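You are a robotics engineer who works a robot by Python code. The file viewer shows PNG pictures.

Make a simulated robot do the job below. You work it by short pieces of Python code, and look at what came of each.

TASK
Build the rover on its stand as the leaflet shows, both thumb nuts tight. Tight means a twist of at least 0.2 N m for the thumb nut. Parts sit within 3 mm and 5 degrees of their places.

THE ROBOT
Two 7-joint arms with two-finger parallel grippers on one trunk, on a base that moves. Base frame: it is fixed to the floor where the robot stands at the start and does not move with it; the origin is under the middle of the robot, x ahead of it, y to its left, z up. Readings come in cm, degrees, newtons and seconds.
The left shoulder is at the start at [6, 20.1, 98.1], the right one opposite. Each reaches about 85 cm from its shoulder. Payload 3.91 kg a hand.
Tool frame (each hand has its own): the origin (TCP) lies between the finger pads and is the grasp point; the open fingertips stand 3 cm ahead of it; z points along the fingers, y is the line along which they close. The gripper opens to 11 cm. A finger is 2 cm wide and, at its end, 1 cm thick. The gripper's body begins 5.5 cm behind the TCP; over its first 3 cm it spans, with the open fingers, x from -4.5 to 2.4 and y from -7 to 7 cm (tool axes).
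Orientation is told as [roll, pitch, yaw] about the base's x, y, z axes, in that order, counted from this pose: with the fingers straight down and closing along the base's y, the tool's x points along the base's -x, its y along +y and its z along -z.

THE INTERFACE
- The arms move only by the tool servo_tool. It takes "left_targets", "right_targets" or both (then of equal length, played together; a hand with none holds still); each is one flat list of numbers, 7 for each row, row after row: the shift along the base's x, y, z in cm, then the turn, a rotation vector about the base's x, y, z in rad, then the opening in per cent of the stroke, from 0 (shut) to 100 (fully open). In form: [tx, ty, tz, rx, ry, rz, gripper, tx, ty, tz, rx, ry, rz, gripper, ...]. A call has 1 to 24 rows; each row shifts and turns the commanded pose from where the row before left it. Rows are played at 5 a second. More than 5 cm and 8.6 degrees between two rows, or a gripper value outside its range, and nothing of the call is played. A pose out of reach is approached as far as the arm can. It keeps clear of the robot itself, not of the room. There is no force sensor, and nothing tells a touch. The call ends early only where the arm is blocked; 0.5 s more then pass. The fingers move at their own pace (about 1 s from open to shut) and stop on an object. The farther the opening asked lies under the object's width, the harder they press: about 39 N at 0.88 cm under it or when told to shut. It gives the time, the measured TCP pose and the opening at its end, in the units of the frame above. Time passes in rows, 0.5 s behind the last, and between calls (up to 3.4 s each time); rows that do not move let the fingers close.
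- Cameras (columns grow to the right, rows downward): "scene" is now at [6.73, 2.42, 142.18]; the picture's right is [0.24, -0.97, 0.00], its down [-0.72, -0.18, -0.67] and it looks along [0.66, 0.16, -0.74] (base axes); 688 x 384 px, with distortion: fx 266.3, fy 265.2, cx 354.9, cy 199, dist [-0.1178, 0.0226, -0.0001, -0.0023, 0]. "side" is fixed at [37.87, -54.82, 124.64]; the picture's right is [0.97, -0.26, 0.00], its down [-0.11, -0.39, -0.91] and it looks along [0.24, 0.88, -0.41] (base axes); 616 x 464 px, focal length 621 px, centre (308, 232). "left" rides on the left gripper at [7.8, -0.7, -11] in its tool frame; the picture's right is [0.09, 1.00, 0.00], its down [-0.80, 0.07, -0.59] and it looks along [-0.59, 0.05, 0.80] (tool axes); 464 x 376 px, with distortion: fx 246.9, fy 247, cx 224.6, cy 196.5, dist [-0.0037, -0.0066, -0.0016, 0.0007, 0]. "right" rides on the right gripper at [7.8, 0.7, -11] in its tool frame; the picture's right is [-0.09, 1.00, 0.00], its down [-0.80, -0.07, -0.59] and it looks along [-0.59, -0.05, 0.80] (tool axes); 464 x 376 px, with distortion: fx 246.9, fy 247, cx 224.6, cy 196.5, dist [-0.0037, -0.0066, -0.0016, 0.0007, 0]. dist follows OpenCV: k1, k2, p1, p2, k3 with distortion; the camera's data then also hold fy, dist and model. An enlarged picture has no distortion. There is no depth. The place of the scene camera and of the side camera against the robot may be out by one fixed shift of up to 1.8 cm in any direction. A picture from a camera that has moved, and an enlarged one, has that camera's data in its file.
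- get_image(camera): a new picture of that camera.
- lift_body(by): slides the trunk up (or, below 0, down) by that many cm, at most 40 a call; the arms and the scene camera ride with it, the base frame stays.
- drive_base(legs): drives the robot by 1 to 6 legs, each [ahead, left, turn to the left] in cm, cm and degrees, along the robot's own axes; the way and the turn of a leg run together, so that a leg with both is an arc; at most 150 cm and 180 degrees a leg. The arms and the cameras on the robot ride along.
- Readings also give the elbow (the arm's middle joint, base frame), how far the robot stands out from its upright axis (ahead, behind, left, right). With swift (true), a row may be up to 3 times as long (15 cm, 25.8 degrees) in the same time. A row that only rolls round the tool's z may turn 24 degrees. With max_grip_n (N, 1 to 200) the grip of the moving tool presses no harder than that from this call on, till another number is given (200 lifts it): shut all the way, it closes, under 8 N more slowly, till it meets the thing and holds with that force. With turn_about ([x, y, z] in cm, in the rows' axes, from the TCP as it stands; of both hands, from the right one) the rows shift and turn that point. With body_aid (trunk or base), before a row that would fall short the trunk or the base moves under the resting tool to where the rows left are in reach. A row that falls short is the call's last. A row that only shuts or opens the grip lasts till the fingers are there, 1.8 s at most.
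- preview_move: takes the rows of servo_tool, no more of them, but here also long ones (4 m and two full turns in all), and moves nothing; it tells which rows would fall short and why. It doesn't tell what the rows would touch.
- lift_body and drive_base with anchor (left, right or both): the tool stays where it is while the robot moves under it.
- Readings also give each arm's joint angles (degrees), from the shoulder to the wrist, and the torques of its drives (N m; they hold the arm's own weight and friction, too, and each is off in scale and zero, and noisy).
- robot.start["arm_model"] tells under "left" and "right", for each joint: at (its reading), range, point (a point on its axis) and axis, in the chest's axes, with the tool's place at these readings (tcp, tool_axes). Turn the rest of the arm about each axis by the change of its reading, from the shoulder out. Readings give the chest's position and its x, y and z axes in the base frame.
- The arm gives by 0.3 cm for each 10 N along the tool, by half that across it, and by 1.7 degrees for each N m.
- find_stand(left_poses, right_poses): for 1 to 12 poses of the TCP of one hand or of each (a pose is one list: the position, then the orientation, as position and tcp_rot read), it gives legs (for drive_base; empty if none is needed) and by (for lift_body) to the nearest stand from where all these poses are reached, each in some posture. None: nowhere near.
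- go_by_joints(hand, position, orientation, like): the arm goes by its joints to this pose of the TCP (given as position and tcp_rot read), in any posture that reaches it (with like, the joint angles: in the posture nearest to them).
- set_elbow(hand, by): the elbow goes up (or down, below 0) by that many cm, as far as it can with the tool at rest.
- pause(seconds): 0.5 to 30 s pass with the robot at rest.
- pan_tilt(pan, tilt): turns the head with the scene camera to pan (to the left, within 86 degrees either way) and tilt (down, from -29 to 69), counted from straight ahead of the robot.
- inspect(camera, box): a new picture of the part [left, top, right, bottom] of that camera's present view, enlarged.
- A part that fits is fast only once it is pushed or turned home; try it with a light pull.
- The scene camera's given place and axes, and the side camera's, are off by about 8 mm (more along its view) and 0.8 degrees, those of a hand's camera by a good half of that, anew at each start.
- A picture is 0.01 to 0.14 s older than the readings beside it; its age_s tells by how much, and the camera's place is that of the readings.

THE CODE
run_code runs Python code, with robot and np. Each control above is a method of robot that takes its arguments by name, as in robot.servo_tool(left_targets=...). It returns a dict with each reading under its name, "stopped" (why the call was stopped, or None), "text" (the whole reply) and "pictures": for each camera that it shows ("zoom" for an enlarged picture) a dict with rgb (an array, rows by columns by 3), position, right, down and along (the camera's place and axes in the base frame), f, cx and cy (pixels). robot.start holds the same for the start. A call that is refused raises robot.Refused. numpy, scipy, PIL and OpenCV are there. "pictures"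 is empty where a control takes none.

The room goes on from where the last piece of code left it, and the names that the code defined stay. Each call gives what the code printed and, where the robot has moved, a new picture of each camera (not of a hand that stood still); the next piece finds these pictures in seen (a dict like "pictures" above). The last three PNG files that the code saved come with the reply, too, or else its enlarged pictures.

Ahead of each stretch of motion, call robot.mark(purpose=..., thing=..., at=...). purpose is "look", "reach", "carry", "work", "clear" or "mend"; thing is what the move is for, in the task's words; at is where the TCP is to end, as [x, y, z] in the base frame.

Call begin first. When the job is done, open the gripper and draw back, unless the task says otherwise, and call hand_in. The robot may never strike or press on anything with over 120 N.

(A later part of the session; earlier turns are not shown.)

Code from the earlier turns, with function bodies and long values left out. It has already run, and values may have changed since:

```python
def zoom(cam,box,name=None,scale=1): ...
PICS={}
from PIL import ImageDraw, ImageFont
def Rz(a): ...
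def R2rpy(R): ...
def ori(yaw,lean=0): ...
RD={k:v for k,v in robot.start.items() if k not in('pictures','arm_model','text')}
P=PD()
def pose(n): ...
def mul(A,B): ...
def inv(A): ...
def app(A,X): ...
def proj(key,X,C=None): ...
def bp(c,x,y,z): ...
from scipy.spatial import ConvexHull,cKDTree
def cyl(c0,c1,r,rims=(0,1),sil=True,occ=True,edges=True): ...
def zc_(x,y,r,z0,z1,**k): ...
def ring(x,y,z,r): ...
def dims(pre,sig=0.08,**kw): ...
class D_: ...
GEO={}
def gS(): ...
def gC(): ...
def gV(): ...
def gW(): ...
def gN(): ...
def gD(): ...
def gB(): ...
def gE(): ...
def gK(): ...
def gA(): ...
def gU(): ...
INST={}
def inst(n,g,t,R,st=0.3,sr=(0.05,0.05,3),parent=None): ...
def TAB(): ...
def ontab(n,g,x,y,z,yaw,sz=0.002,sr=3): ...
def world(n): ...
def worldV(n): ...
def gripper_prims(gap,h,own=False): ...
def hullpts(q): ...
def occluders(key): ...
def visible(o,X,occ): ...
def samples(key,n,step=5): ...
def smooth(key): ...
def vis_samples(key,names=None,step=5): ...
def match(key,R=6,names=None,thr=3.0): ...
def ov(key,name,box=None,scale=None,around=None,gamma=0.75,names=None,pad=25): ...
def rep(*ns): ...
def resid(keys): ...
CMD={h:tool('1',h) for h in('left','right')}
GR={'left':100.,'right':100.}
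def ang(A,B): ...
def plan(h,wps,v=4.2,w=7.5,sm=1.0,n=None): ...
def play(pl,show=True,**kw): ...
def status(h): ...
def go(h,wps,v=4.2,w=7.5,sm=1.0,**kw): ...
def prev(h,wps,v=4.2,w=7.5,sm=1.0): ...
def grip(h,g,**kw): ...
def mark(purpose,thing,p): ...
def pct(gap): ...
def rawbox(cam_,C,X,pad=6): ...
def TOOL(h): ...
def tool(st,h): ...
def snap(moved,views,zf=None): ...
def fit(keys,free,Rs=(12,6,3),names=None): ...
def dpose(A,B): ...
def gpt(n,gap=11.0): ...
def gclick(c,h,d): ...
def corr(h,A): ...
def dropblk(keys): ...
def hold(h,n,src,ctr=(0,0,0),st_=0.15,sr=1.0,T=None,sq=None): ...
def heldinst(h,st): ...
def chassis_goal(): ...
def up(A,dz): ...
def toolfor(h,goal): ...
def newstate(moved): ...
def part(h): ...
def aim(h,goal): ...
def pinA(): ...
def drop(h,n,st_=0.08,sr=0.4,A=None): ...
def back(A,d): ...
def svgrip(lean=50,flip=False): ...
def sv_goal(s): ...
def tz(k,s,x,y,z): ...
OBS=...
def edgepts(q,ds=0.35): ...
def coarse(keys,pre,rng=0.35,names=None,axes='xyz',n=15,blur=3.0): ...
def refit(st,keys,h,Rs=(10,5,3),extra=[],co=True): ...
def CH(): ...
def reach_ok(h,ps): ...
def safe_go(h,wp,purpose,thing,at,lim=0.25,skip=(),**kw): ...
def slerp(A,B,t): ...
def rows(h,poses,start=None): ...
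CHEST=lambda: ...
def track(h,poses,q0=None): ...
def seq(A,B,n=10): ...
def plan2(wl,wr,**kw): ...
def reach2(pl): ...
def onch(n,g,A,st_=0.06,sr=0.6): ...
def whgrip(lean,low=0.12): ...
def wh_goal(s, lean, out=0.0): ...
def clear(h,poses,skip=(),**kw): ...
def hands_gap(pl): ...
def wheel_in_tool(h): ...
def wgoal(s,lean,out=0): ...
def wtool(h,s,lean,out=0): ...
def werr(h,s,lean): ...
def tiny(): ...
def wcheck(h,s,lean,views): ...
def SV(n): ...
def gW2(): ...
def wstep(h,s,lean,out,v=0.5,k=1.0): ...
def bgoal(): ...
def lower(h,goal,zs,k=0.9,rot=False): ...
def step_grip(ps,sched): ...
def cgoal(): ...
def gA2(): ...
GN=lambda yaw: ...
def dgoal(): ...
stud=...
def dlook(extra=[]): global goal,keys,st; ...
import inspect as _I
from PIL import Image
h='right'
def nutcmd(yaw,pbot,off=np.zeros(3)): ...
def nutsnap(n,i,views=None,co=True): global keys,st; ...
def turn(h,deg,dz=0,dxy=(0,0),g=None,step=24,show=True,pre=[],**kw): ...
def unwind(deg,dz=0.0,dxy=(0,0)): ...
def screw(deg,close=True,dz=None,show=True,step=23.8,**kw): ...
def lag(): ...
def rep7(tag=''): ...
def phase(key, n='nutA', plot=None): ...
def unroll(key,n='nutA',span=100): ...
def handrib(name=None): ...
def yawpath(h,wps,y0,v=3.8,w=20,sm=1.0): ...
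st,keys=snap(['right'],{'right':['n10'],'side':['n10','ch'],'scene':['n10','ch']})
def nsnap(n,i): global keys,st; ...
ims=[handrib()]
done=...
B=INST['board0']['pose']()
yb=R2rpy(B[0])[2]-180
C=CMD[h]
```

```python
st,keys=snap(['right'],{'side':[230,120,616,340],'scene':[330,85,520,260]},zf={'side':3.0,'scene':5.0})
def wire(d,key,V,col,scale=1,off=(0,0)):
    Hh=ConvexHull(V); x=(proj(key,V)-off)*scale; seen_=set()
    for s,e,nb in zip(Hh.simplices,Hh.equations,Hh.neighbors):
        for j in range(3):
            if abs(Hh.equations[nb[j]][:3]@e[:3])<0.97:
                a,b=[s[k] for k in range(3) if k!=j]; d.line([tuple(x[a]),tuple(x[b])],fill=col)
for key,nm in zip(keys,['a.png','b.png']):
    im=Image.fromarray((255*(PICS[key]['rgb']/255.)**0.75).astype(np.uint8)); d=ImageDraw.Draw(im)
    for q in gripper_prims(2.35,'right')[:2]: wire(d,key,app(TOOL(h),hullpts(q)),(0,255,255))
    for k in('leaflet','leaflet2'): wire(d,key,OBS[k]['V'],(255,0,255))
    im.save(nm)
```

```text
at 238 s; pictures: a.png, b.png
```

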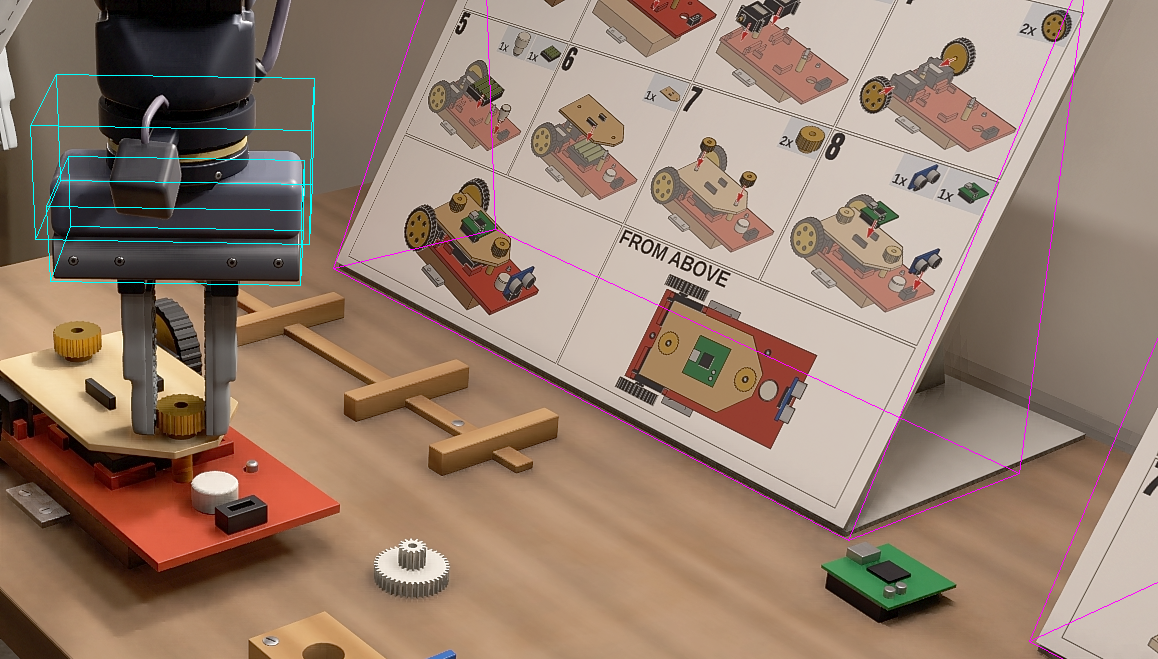

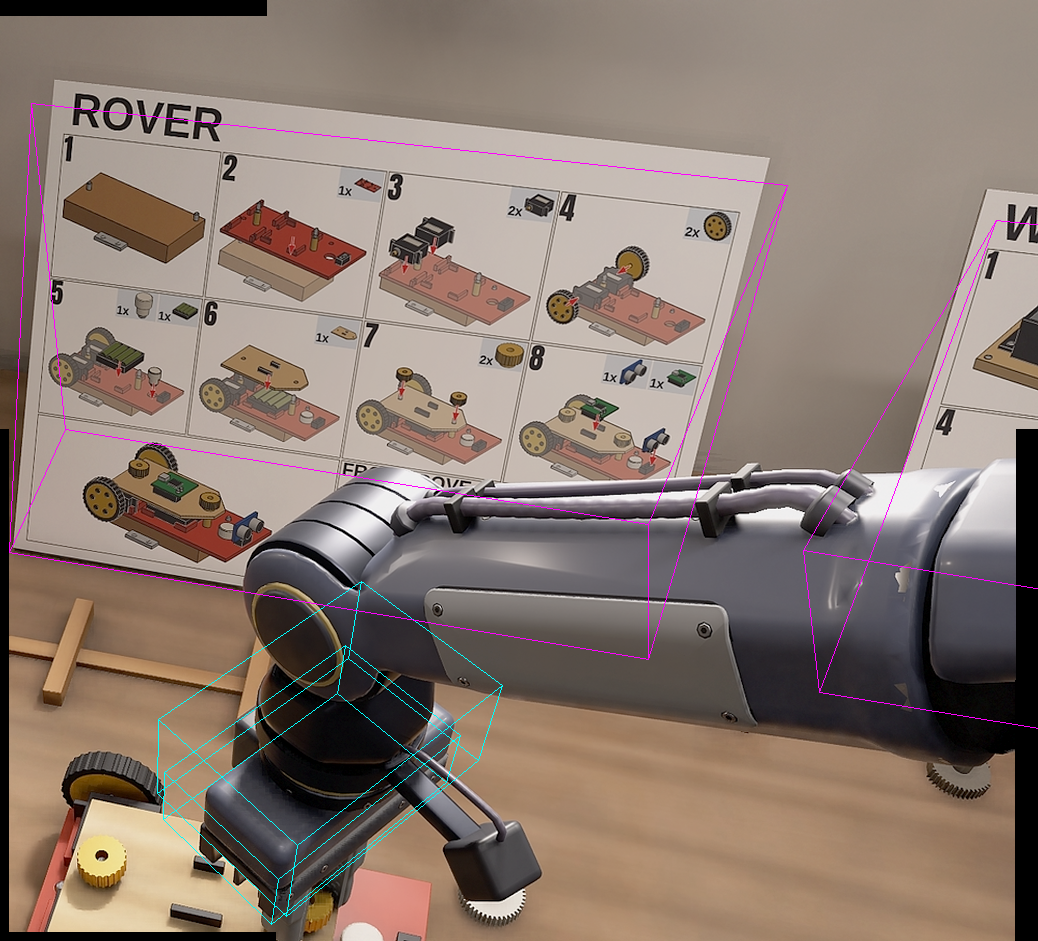

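```python
C=CMD[h]; R=ori(yb+90); pk=B[1]+[0,0,2.45]+[0.12,0.15,0]
mark('clear','second thumb nut',C[1]); grip(h,pct(3.8))
wp=[(None,C[1]+[0,0,3.0],None,2.5),(R,pk+[-5,1.5,6.5]),(R,pk+[-0.3,0,2.4]),(R,pk,None,1.5)]
ps=step_grip(plan(h,wp,v=4.0),[(0,pct(3.8)),(3,pct(5.7))]); b=clear(h,ps,thr=1.5)
if reach_ok(h,ps) and min(v[0] for v in b.values())>0.15:
    mark('reach','green board',pk); play({h:ps})
    st,keys=snap(['right'],{'right':['board0'],'side':['board0','ch'],'scene':['board0','ch'],'left':['ch','whA','whB','deck','nutA']})
    refit(st,keys,h,extra=['o_board0.x','o_board0.y','o_board0.c','o_deck.','o_ch.','o_nutB.x','o_nutB.y','o_nutB.z'])
    B=INST['board0']['pose'](); A=mul(inv(TOOL(h)),B); print(B[1],R2rpy(B[0]),'board in tool',A[1],R2rpy(A[0])); print('nutB',INST['nutB']['pose']()[1]-stud(2),'deck',dpose(INST['deck']['pose'](),dgoal()))
    ov(keys[0],'a.png',around=['board0'],pad=160);ov(keys[1],'b.png',around=['board0'],pad=120); ov(keys[1],'c.png',around=['ch'],pad=60)
```

```text
t 238.9 right cmd [59.62  6.05 87.06] read-cmd [-0.1  -0.25 -0.24] [0.06 0.08 0.2 ] gap 3.83 q [-25.1, 42.7, 13.6, 98.8, -30.7, 56.0, 3.5] tq [-4.0, -14.69, 2.46, -3.98, 0.01, 0.02, -0.07] chest z 98.14
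14 rows; clearance {('ch', 'tip'): (1.36, 1.5), ('deck', 'tip'): (0.92, 0.5), ('nutB', 'tip'): (0.45, 1.5), ('nutB', 'finger'): (1.18, 0.5), ('board0', 'tip'): (0.66, 14.0), ('leaflet', 'body'): (0.12, 14.0), ('leaflet', 'body2'): (0.52, 14.0), ('table', 'tip'): (0.44, 14.0), ('board0', 'finger'): (1.04, 14.0)}
at 239 s; pictures: scene, right, side
```

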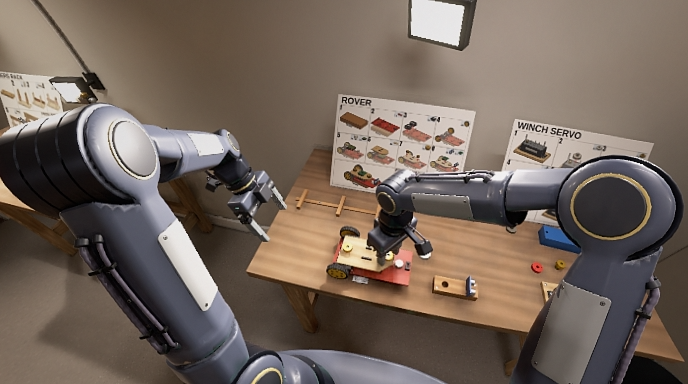

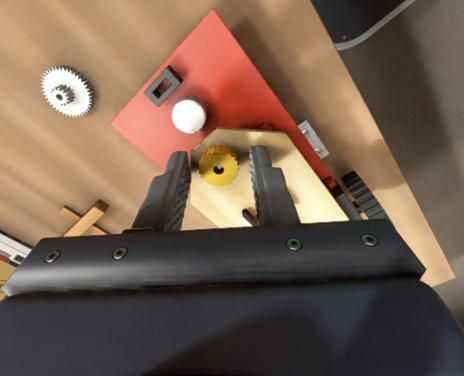

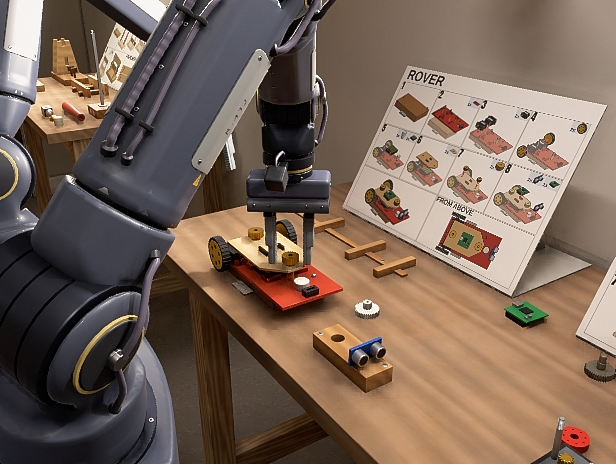

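```python
from scipy.optimize import least_squares
kS=keys[1]; kD=keys[0]
r_=least_squares(lambda x:proj(kS,np.array([[x[0],-12.1,x[1]]]))[0]-[770,157],[98,106]); print('top right',r_.x)
print('side view of that edge',proj(kD,np.array([[86.3,-12.1,78.3],[86.3+(r_.x[0]-86.3)*.7,-12.1,78.3+(r_.x[1]-78.3)*.7]])))
ut,zt=r_.x
V=OBS['leaflet']['V'].copy(); V[2]=[ut-0.5,-12.2,zt]; V[3]=[ut-1.4,30.2,zt]; V[4,0]=V[5,0]=ut+2; OBS['leaflet']['V']=V
b=clear(h,ps,thr=1.5)
if reach_ok(h,ps) and min(v[0] for v in b.values())>0.3:
    mark('reach','green board',pk); play({h:ps})
    st,keys=snap(['right'],{'right':['board0'],'side':['board0','ch'],'scene':['board0','ch'],'left':['ch','whA','whB','deck','nutA']})
    refit(st,keys,h,extra=['o_board0.x','o_board0.y','o_board0.c','o_deck.','o_ch.','o_nutB.x','o_nutB.y','o_nutB.z'])
    B=INST['board0']['pose'](); A=mul(inv(TOOL(h)),B); print(B[1],R2rpy(B[0]),'board in tool',A[1],R2rpy(A[0])); print('nutB',INST['nutB']['pose']()[1]-stud(2),'deck',dpose(INST['deck']['pose'](),dgoal()))
    ov(keys[0],'a.png',around=['board0'],pad=160);ov(keys[1],'b.png',around=['board0'],pad=120); ov(keys[1],'c.png',around=['ch'],pad=60)
```

```text
top right [102.77 103.63]
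side view of that edge [[ 849.16  533.89]
 [1064.66  143.12]]
14 rows; clearance {('ch', 'tip'): (1.36, 1.5), ('deck', 'tip'): (0.92, 0.5), ('nutB', 'tip'): (0.45, 1.5), ('nutB', 'finger'): (1.18, 0.5), ('board0', 'tip'): (0.66, 14.0), ('table', 'tip'): (0.44, 14.0), ('board0', 'finger'): (1.04, 14.0)}
t 242.6 right cmd [ 83.85 -16.36  81.57] read-cmd [-0.04 -0.03 -0.25] [ 0.3  -0.02  0.07] gap 5.73 q [4.8, 63.2, 15.4, 50.3, -35.5, 72.0, -70.1] tq [-7.3, -21.34, 2.62, -3.97, -0.06, -0.1, 0.05] chest z 97.98
coarse [-0.07  0.11  0.01]
R85 {'board0': (452, 0.51)}
D85 {'stand': (119, 0.47), 'board0': (215, 0.3), 'block': (38, 0.34), 'ch': (413, 0.44), 'svB': (3, 0.59), 'whA': (11, 1.32), 'whB': (3, 1.18), 'batt': (34, 1.43), 'cas': (86, 0.56), 'deck': (162, 0.27), 'nutA': (15, 1.1), 'nutB': (111, 0.52)}
S85 {'stand': (85, 0.21), 'board0': (61, 0.33), 'block': (94, 0.09), 'sen0': (82, 0.58), 'ch': (265, 0.31), 'svA': (46, 0.36), 'svB': (41, 0.53), 'whA': (243, 0.38), 'whB': (114, 0.5), 'cas': (48, 0.17), 'deck': (285, 0.09), 'nutA': (66, 0.45), 'nutB': (67, 0.56)}
L85 {'stand': (69, 0.5), 'ch': (331, 0.42), 'svA': (162, 0.31), 'svB': (158, 0.69), 'whA': (104, 1.06), 'whB': (140, 1.11), 'deck': (151, 0.22), 'nutA': (130, 0.47)}
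true-cmd ([-0.103, 0.047, -0.236], [0.23, 0.03, 0.1])
[ 83.73 -16.5   79.12] [179.95   0.04 175.32] board in tool [ 0.2  -0.01  2.21] [ 0.18 -0.09 90.21]
nutB [-0.01 -0.02  0.48] deck ([-0.026, 0.003, 0.029], [0.06, -0.06, -0.48])
a.png = ('R85', 0, 0, 2.06)
b.png = ('D85', 1623, 322, np.float64(3.13))
c.png = ('D85', 0, 0, np.float64(1.66))
at 243 s; pictures: scene, right, side, a.png, b.png, c.png
```

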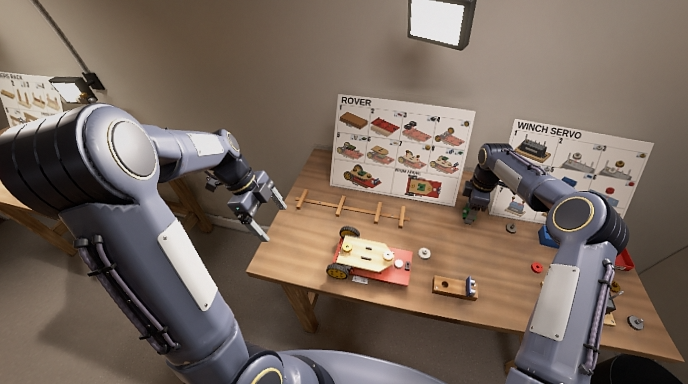

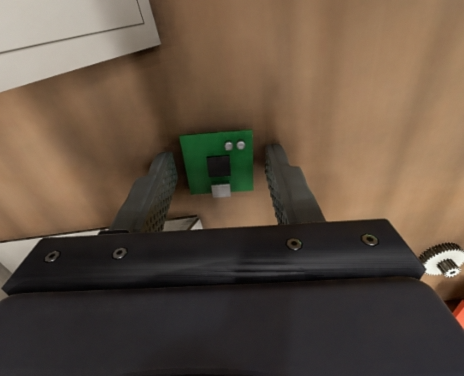

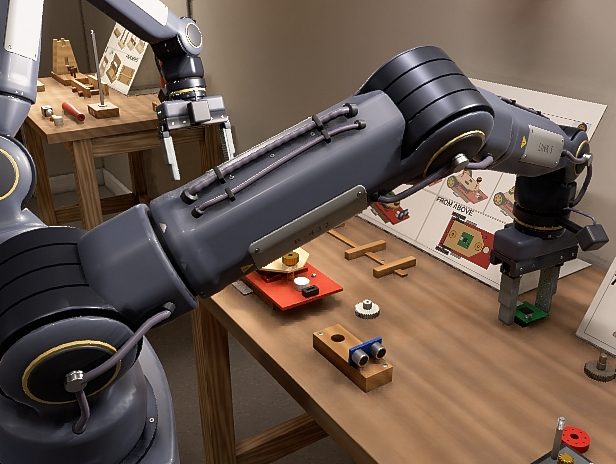

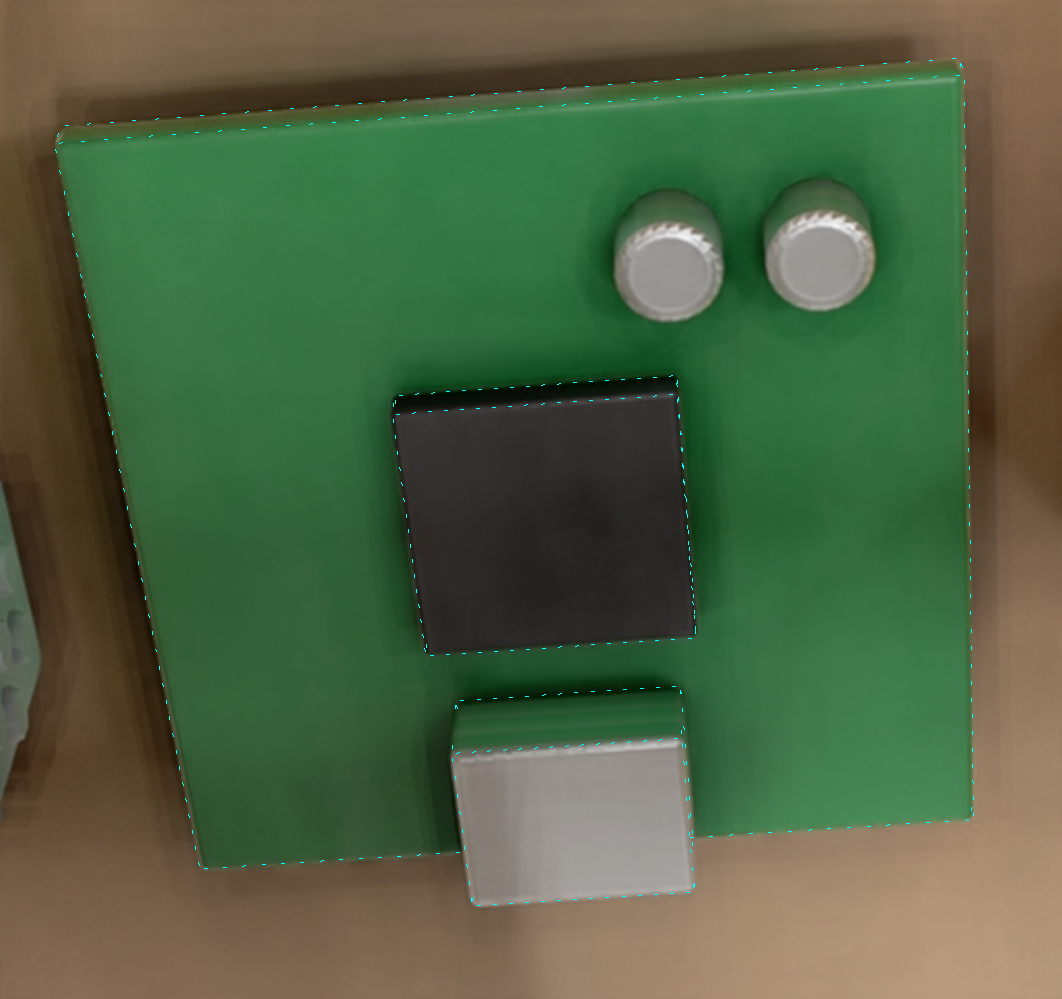

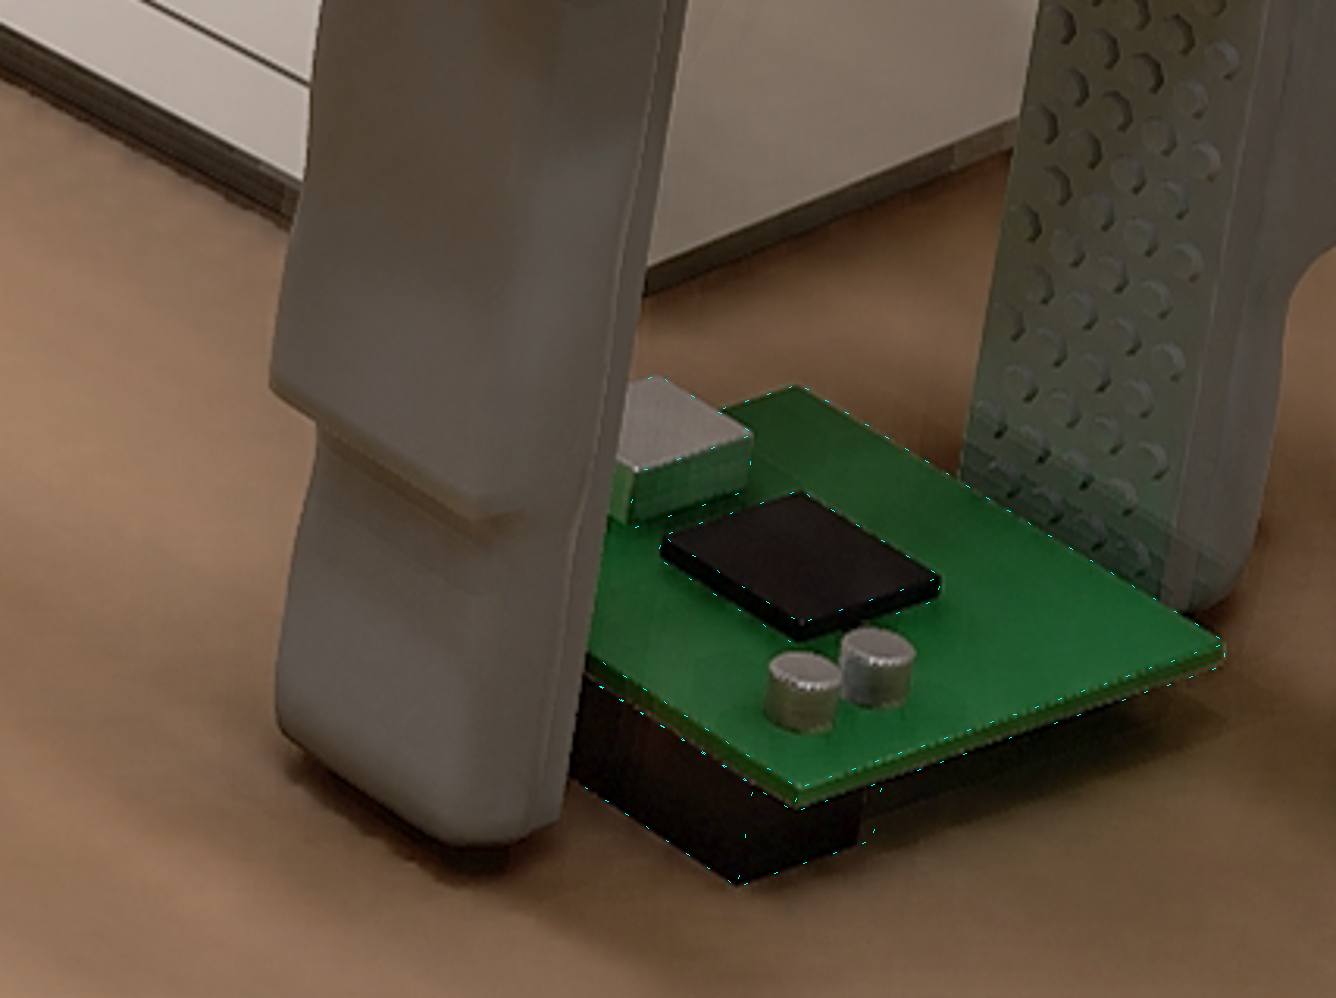

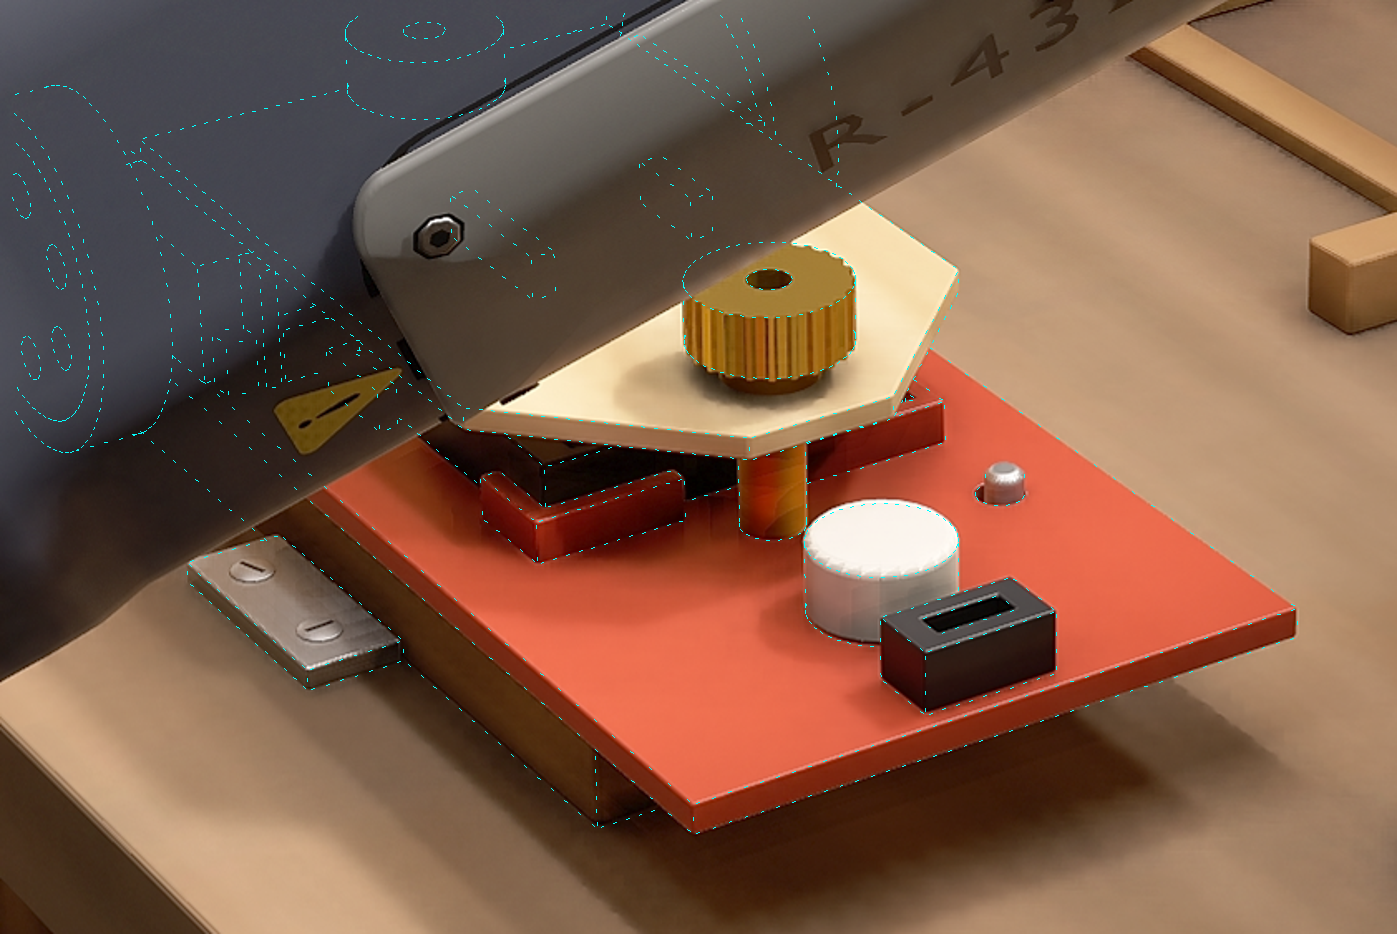

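```python
C=CMD[h]; T=TOOL(h); d=B[1]-T[1]; d[2]=0.04; d[:2]*=0.9
mark('reach','green board',C[1]+d)
play({h:[(C[0],C[1]+d,GR[h]),(C[0],C[1]+d,0)]},max_grip_n=35)
st,keys=snap(['right'],{'right':['board0'],'side':['board0','ch'],'scene':['board0','ch']})
refit(st,keys,h,extra=['o_board0.'])
B=INST['board0']['pose'](); A=mul(inv(TOOL(h)),B); print(B[1],R2rpy(B[0]),'board in tool',A[1],R2rpy(A[0]))
hold(h,'bH','board0',sr=0.5); o=pose('o_bH'); print(o[1],R2rpy(o[0]))
def bgoal(z=0): 
    D=INST['deck']['pose'](); return (D[0],app(D,[0,0,1.053+z]))
print(bgoal()[1],R2rpy(bgoal()[0]))
ov(keys[0],'a.png',around=['bH@'+st] if 'bH@'+st in INST else ['board0'],pad=160); ov(keys[1],'b.png',around=['board0'],pad=120)
```

```text
t 243.9 right cmd [ 83.84 -16.53  81.61] read-cmd [-0.19 -0.15 -0.23] [0.22 0.18 0.07] gap 4.15 q [4.9, 63.1, 15.4, 50.3, -35.5, 72.2, -70.2] tq [-7.46, -20.44, 2.57, -4.4, -0.02, 0.01, -0.1] chest z 97.98
coarse [ 0.03  0.2  -0.  ]
R86 {'board0': (430, 0.55)}
D86 {'stand': (119, 0.46), 'board0': (162, 0.4), 'block': (38, 0.38), 'ch': (411, 0.44), 'svB': (3, 1.53), 'whA': (11, 1.59), 'whB': (3, 0.39), 'batt': (33, 1.32), 'cas': (86, 0.55), 'deck': (163, 0.27), 'nutA': (16, 1.05), 'nutB': (112, 0.47)}
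S86 {'stand': (85, 0.25), 'board0': (69, 0.29), 'block': (94, 0.07), 'sen0': (82, 0.56), 'ch': (264, 0.32), 'svA': (44, 0.36), 'svB': (42, 0.49), 'whA': (243, 0.4), 'whB': (114, 0.52), 'cas': (48, 0.17), 'deck': (285, 0.1), 'nutA': (66, 0.47), 'nutB': (67, 0.56)}
true-cmd ([-0.17, 0.164, -0.208], [0.19, 0.22, 0.1])
[ 83.64 -16.49  79.12] [179.95   0.04 175.32] board in tool [0.14 0.01 2.28] [ 0.12 -0.27 90.21]
[0.14 0.   2.28] [ 0.12 -0.27 90.21]
[59.44 11.06 84.44] [179.85   0.01 179.96]
a.png = ('R86', 0, 0, 2.08)
b.png = ('D86', 1620, 323, np.float64(3.14))
at 244 s; pictures: scene, right, side, a.png, b.png
```

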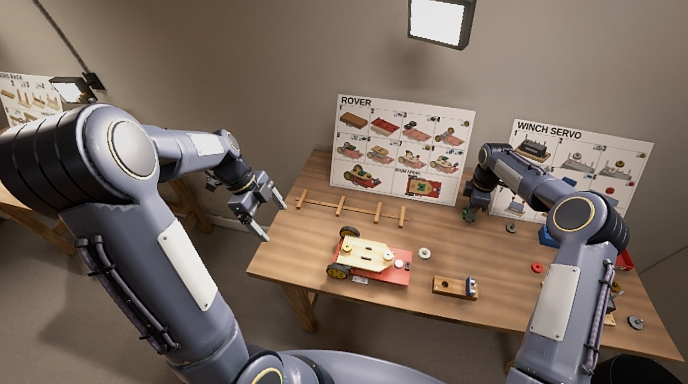

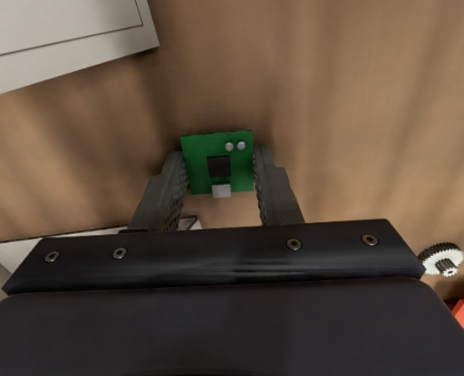

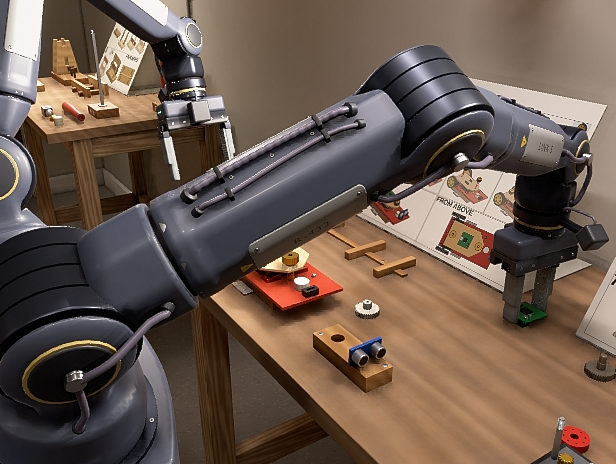

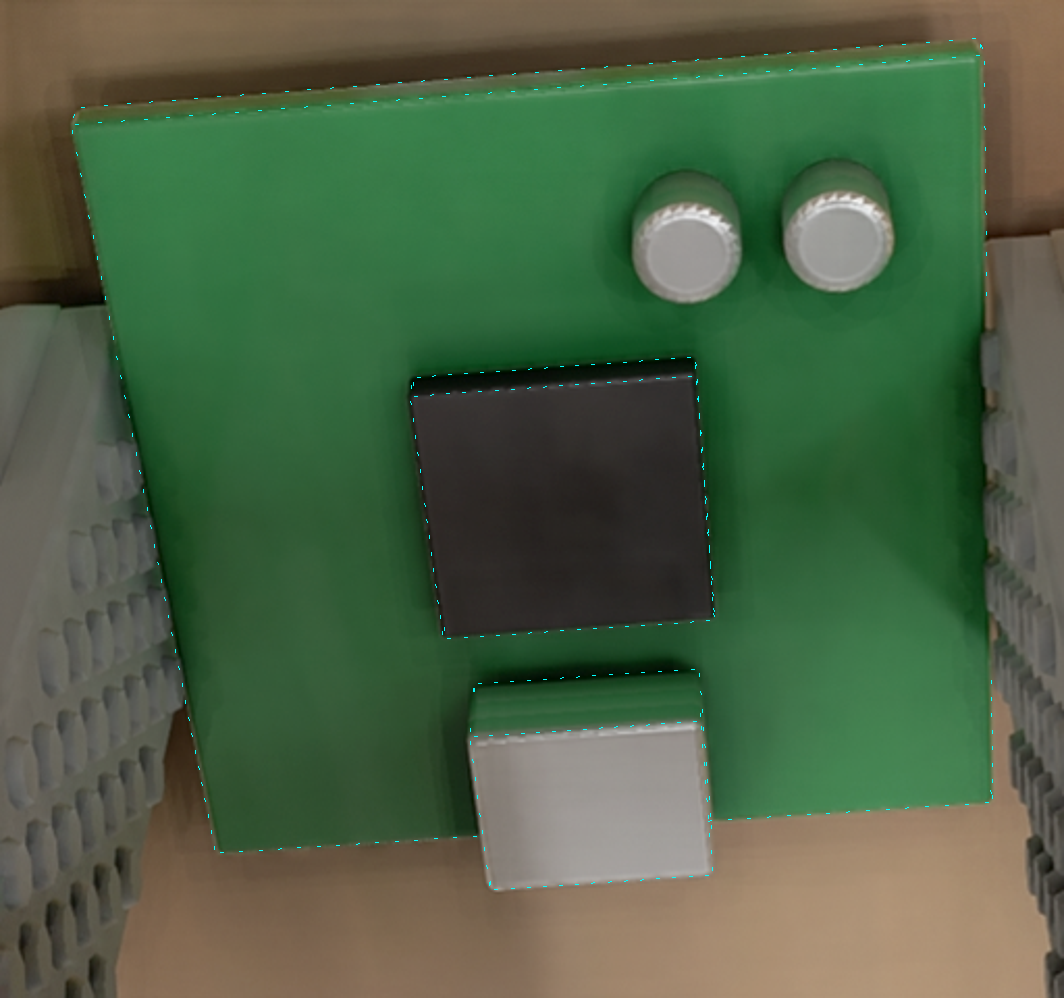

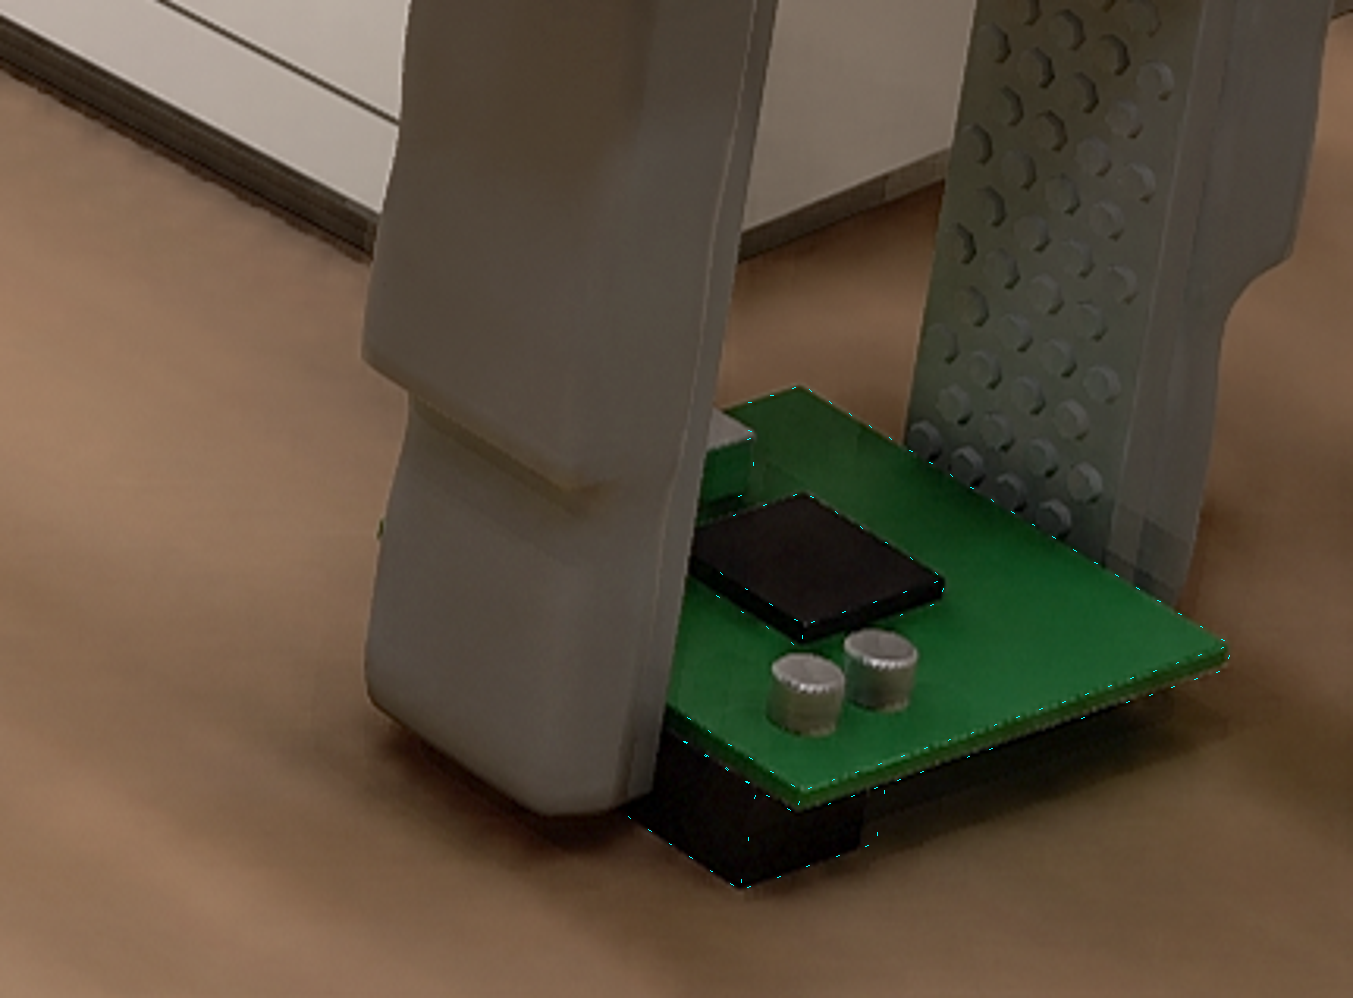

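```python
P['dE.ax1']=-0.9
C=CMD[h]; G=bgoal(1.1); Tg=toolfor(h,G); yaw=R2rpy(Tg[0])[2]; print(R2rpy(Tg[0]))
R=ori(yaw-0.05); pH=G[1]-R@o[1]-np.array([-0.13,-0.17,0.05]); print(pH)
wp=[(None,C[1]+[-0.3,0,2.8],0,2.2),(None,[77,-11,88.5],0),(R,pH+[3.2,-3.0,2.6],0),(R,pH+[0,0,1.3],0,2.2),(R,pH,0,1.0)]
VB={'right':['bH','deck'],'left':['ch','whA','whB','deck'],'side':['ch','whA','whB','bH'],'scene':['ch','whA','whB','bH']}
def bsnap():
    global st,keys
    st,keys=snap(['right'],VB)
    refit(st,keys,h,extra=['o_bH.','o_ch.'])
    print('board-goal',dpose(part(h),bgoal()),'o',pose('o_bH')[1],R2rpy(pose('o_bH')[0]))
if safe_go(h,wp,'carry','green board',pH,v=3.8):
    bsnap()
    ov(keys[0],'a.png',around=['bH@'+st],pad=140); ov(keys[2],'b.png',around=['bH@'+st],pad=120); ov(keys[1],'c.png',around=['deck'],pad=20)
```

```text
[ 0.26 -0.27 90.17]
[59.57 11.37 87.77]
16 rows; clearance {('table', 'tip'): (0.75, 0.5), ('table', 'held'): (0.44, 0.5), ('deck', 'held'): (0.34, 16.0), ('deck', 'tip'): (0.65, 16.0)}
t 248.0 right cmd [59.57 11.37 87.77] read-cmd [-0.03 -0.13 -0.21] [0.1  0.4  0.28] gap 4.14 q [-26.6, 48.9, 20.5, 91.0, -34.3, 61.7, -25.8] tq [-4.37, -16.14, 3.29, -3.74, -0.06, -0.1, 0.02] chest z 98.1
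coarse [-0.02  0.07  0.01]
R87 {'stand': (51, 0.18), 'ch': (52, 0.3), 'deck': (237, 0.47), 'nutA': (103, 1.06), 'nutB': (105, 1.44), 'bH@87': (412, 0.49)}
L87 {'stand': (70, 0.4), 'ch': (339, 0.44), 'svA': (161, 0.27), 'svB': (159, 0.77), 'whA': (102, 1.05), 'whB': (140, 1.25), 'deck': (149, 0.21), 'nutA': (130, 0.49), 'bH@87': (8, 0.55)}
D87 {'stand': (113, 0.64), 'ch': (494, 0.44), 'svA': (58, 0.66), 'svB': (7, 0.17), 'whA': (283, 0.45), 'whB': (38, 0.98), 'batt': (36, 1.41), 'cas': (86, 0.46), 'deck': (298, 0.21), 'nutA': (12, 0.46), 'nutB': (129, 0.5), 'bH@87': (176, 0.38)}
S87 {'stand': (72, 0.33), 'ch': (260, 0.39), 'svA': (44, 0.4), 'svB': (4, 0.53), 'whA': (241, 0.32), 'whB': (15, 1.54), 'cas': (48, 0.22), 'deck': (177, 0.15), 'nutA': (27, 0.35), 'nutB': (67, 0.45), 'bH@87': (48, 0.86)}
true-cmd ([-0.035, -0.101, -0.188], [0.06, 0.29, 0.26])
board-goal ([0.088, 0.087, 0.843], [0.29, 0.32, 0.66]) o [ 0.13 -0.    2.29] [-0.37 -0.01 89.76]
a.png = ('R87', 98, 495, np.float64(1.45))
b.png = ('D87', 186, 0, np.float64(2.8))
c.png = ('L87', 137, 174, np.float64(3.38))
at 248 s; pictures: scene, right, side, a.png, b.png, c.png
```

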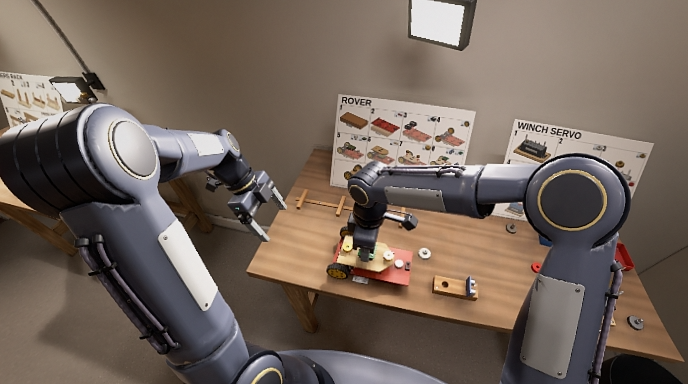

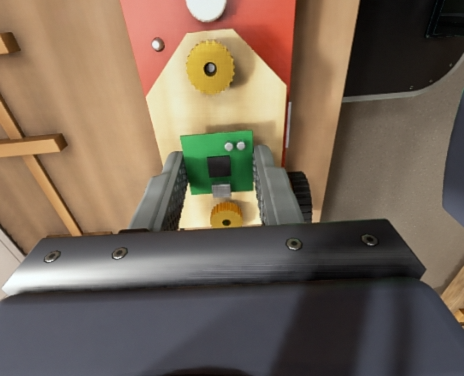

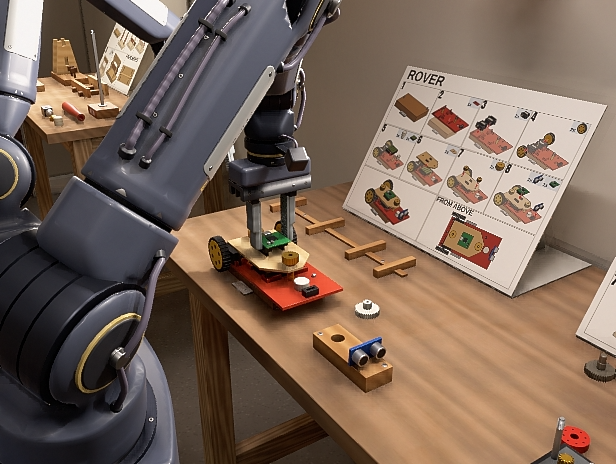

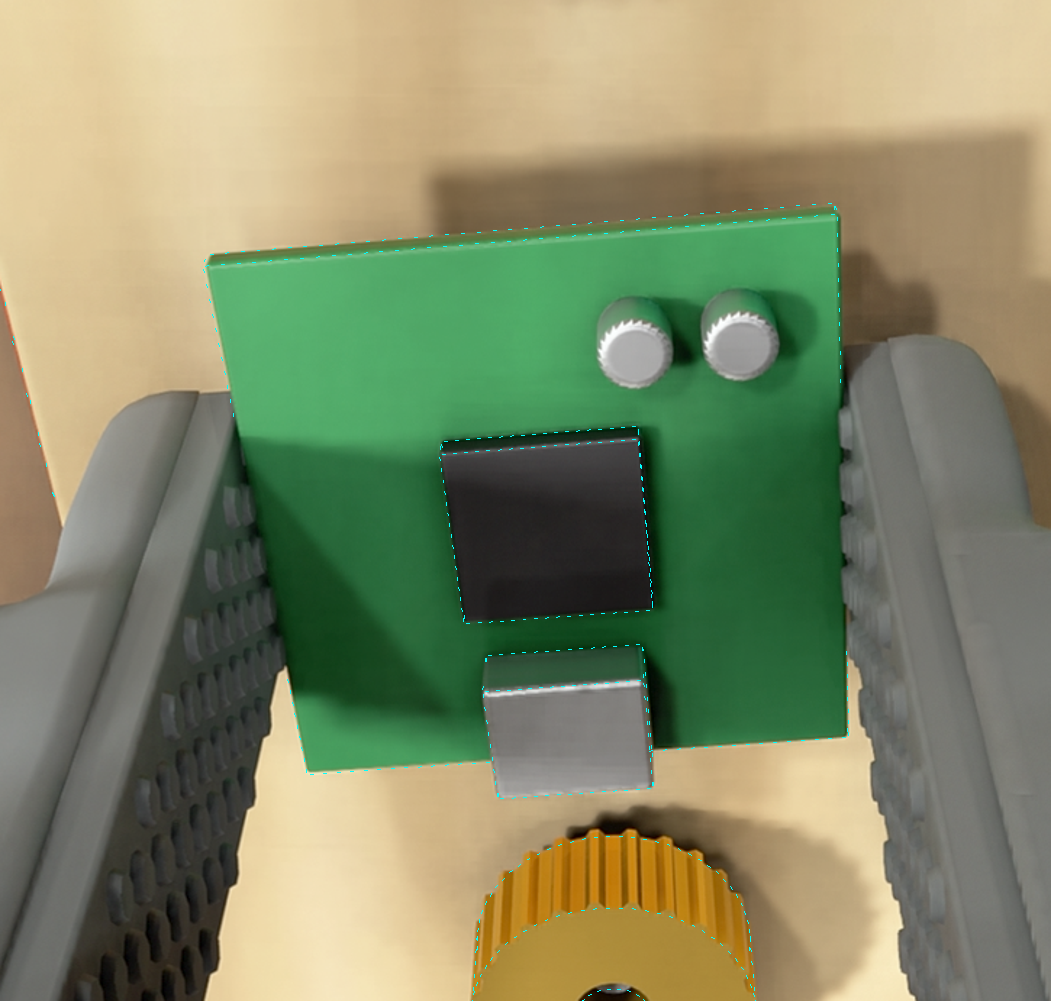

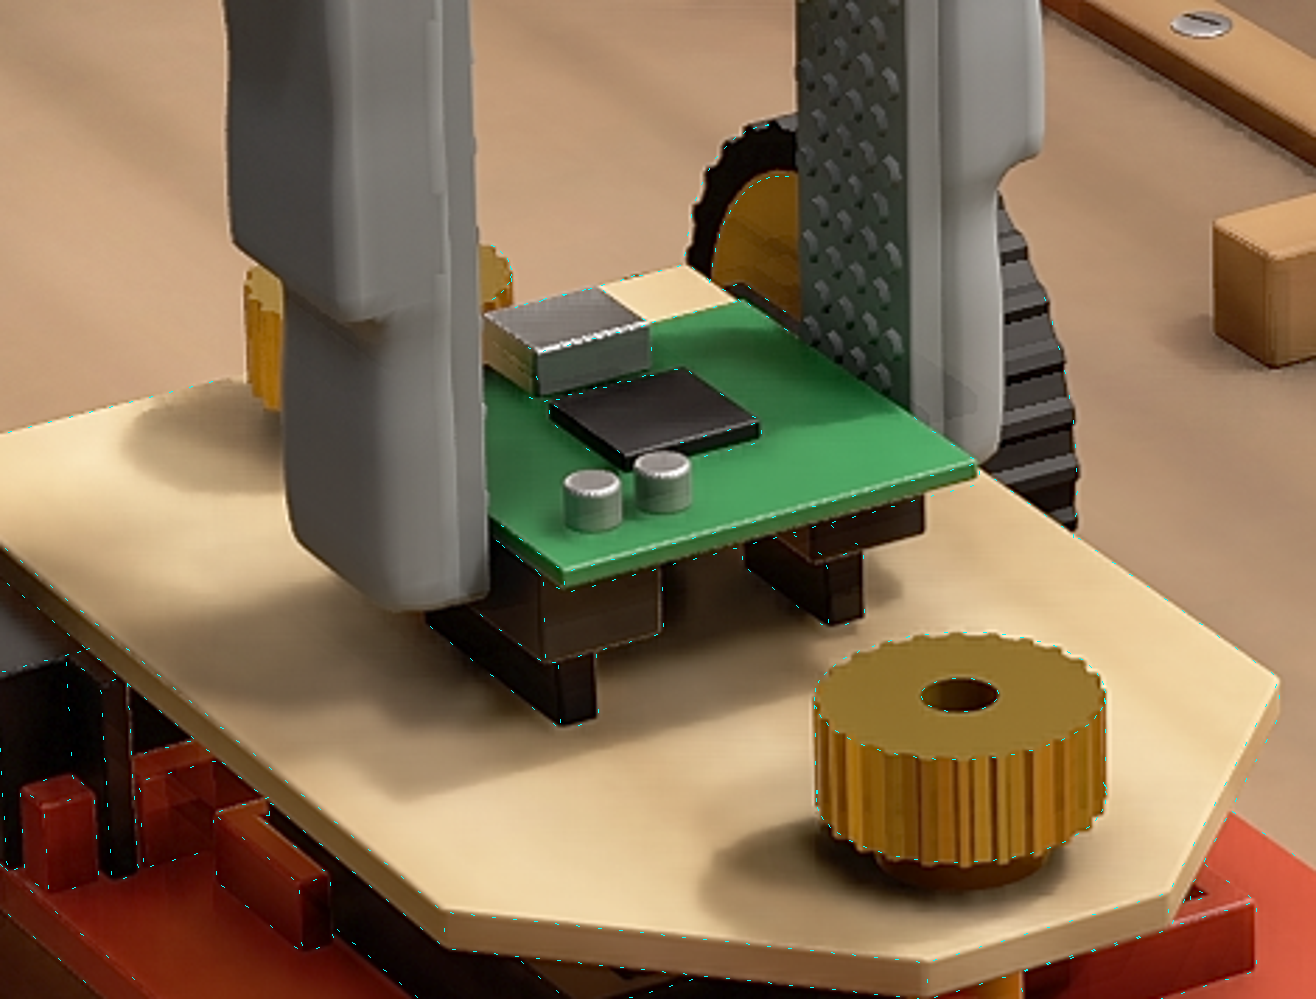

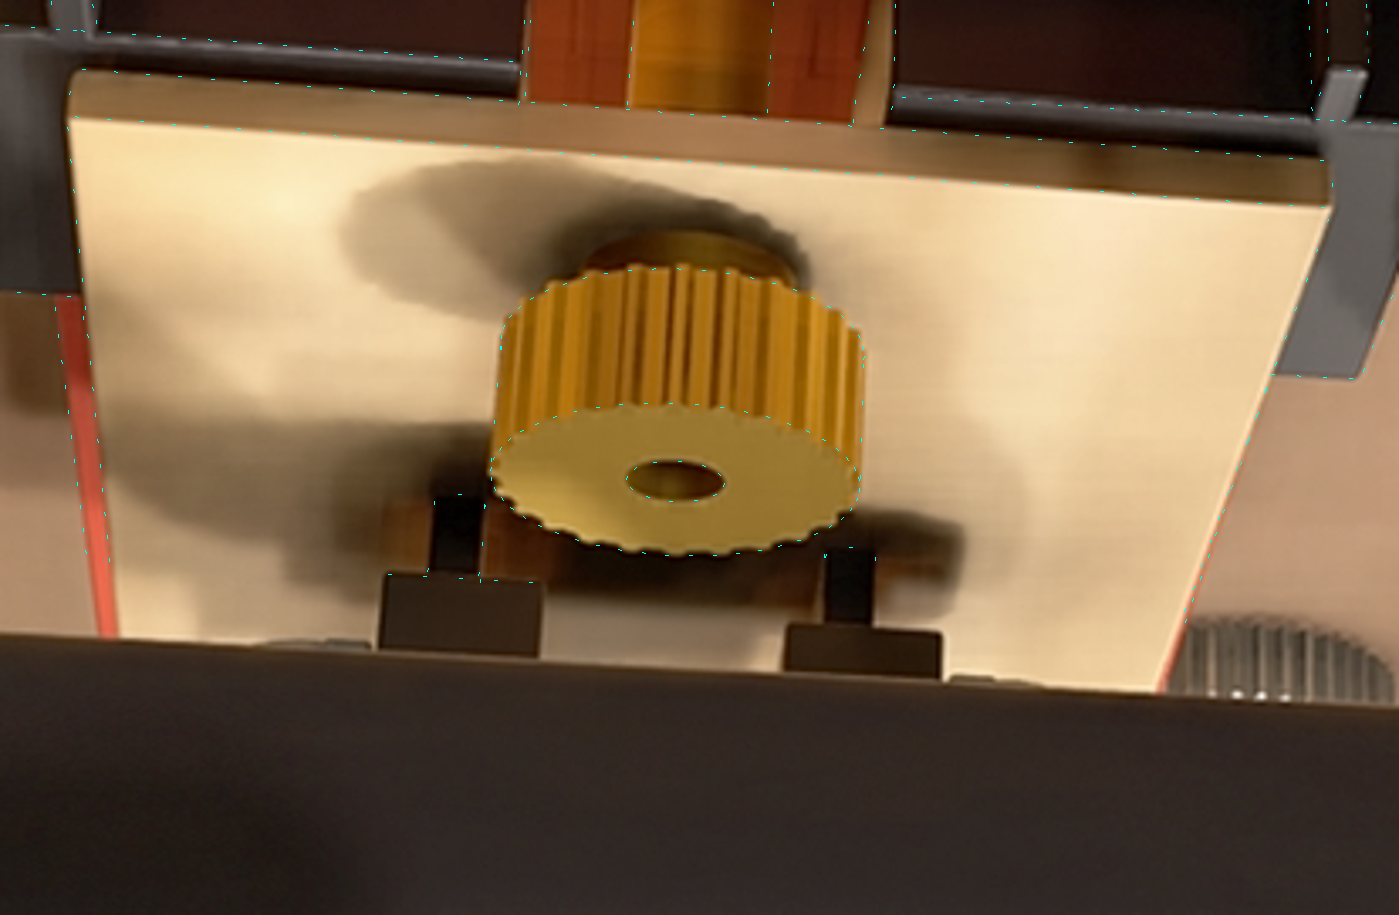

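```python
C=CMD[h]; R=Rz(-0.55)@C[0]
mark('carry','green board',C[1]+[-0.08,-0.06,-0.85])
play({h:[(R,C[1]+d,0) for d in ([-0.08,-0.06,0.0],[-0.08,-0.06,-0.15],[-0.08,-0.05,-0.35])]})
bsnap()
ov(keys[2],'b.png',around=['bH@'+st],pad=120); ov(keys[1],'c.png',around=['deck'],pad=20)
```

```text
t 249.1 right cmd [59.49 11.32 87.42] read-cmd [ 0.   -0.21 -0.39] [0.   0.4  0.43] gap 4.14 q [-26.6, 49.2, 20.2, 91.3, -34.4, 61.1, -25.2] tq [-4.94, -15.62, 2.96, -3.91, -0.1, -0.03, 0.04] chest z 98.1
coarse [-0.03 -0.05  0.25]
R88 {'stand': (51, 0.48), 'ch': (52, 0.27), 'deck': (234, 0.41), 'nutA': (71, 0.99), 'nutB': (104, 1.29), 'bH@88': (413, 0.55)}
L88 {'stand': (70, 0.44), 'ch': (330, 0.43), 'svA': (161, 0.31), 'svB': (159, 0.64), 'whA': (100, 1.03), 'whB': (141, 1.23), 'deck': (144, 0.2), 'nutA': (130, 0.52), 'bH@88': (15, 0.29)}
D88 {'stand': (116, 0.61), 'ch': (494, 0.45), 'svA': (56, 0.72), 'svB': (7, 0.15), 'whA': (283, 0.43), 'whB': (38, 0.88), 'batt': (37, 1.46), 'cas': (86, 0.43), 'deck': (284, 0.25), 'nutA': (14, 0.52), 'nutB': (129, 0.5), 'bH@88': (176, 0.34)}
S88 {'stand': (72, 0.33), 'ch': (260, 0.38), 'svA': (46, 0.39), 'svB': (3, 0.51), 'whA': (239, 0.32), 'whB': (18, 1.12), 'cas': (47, 0.19), 'deck': (173, 0.15), 'nutA': (24, 0.28), 'nutB': (67, 0.42), 'bH@88': (48, 0.59)}
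true-cmd ([-0.007, -0.155, -0.181], [-0.02, 0.31, 0.34])
board-goal ([0.028, -0.027, 0.508], [0.21, 0.38, 0.16]) o [0.13 0.   2.29] [-0.36  0.04 89.79]
b.png = ('D88', 187, 0, np.float64(2.69))
c.png = ('L88', 137, 173, np.float64(3.38))
at 249 s; pictures: scene, right, side, b.png, c.png
```

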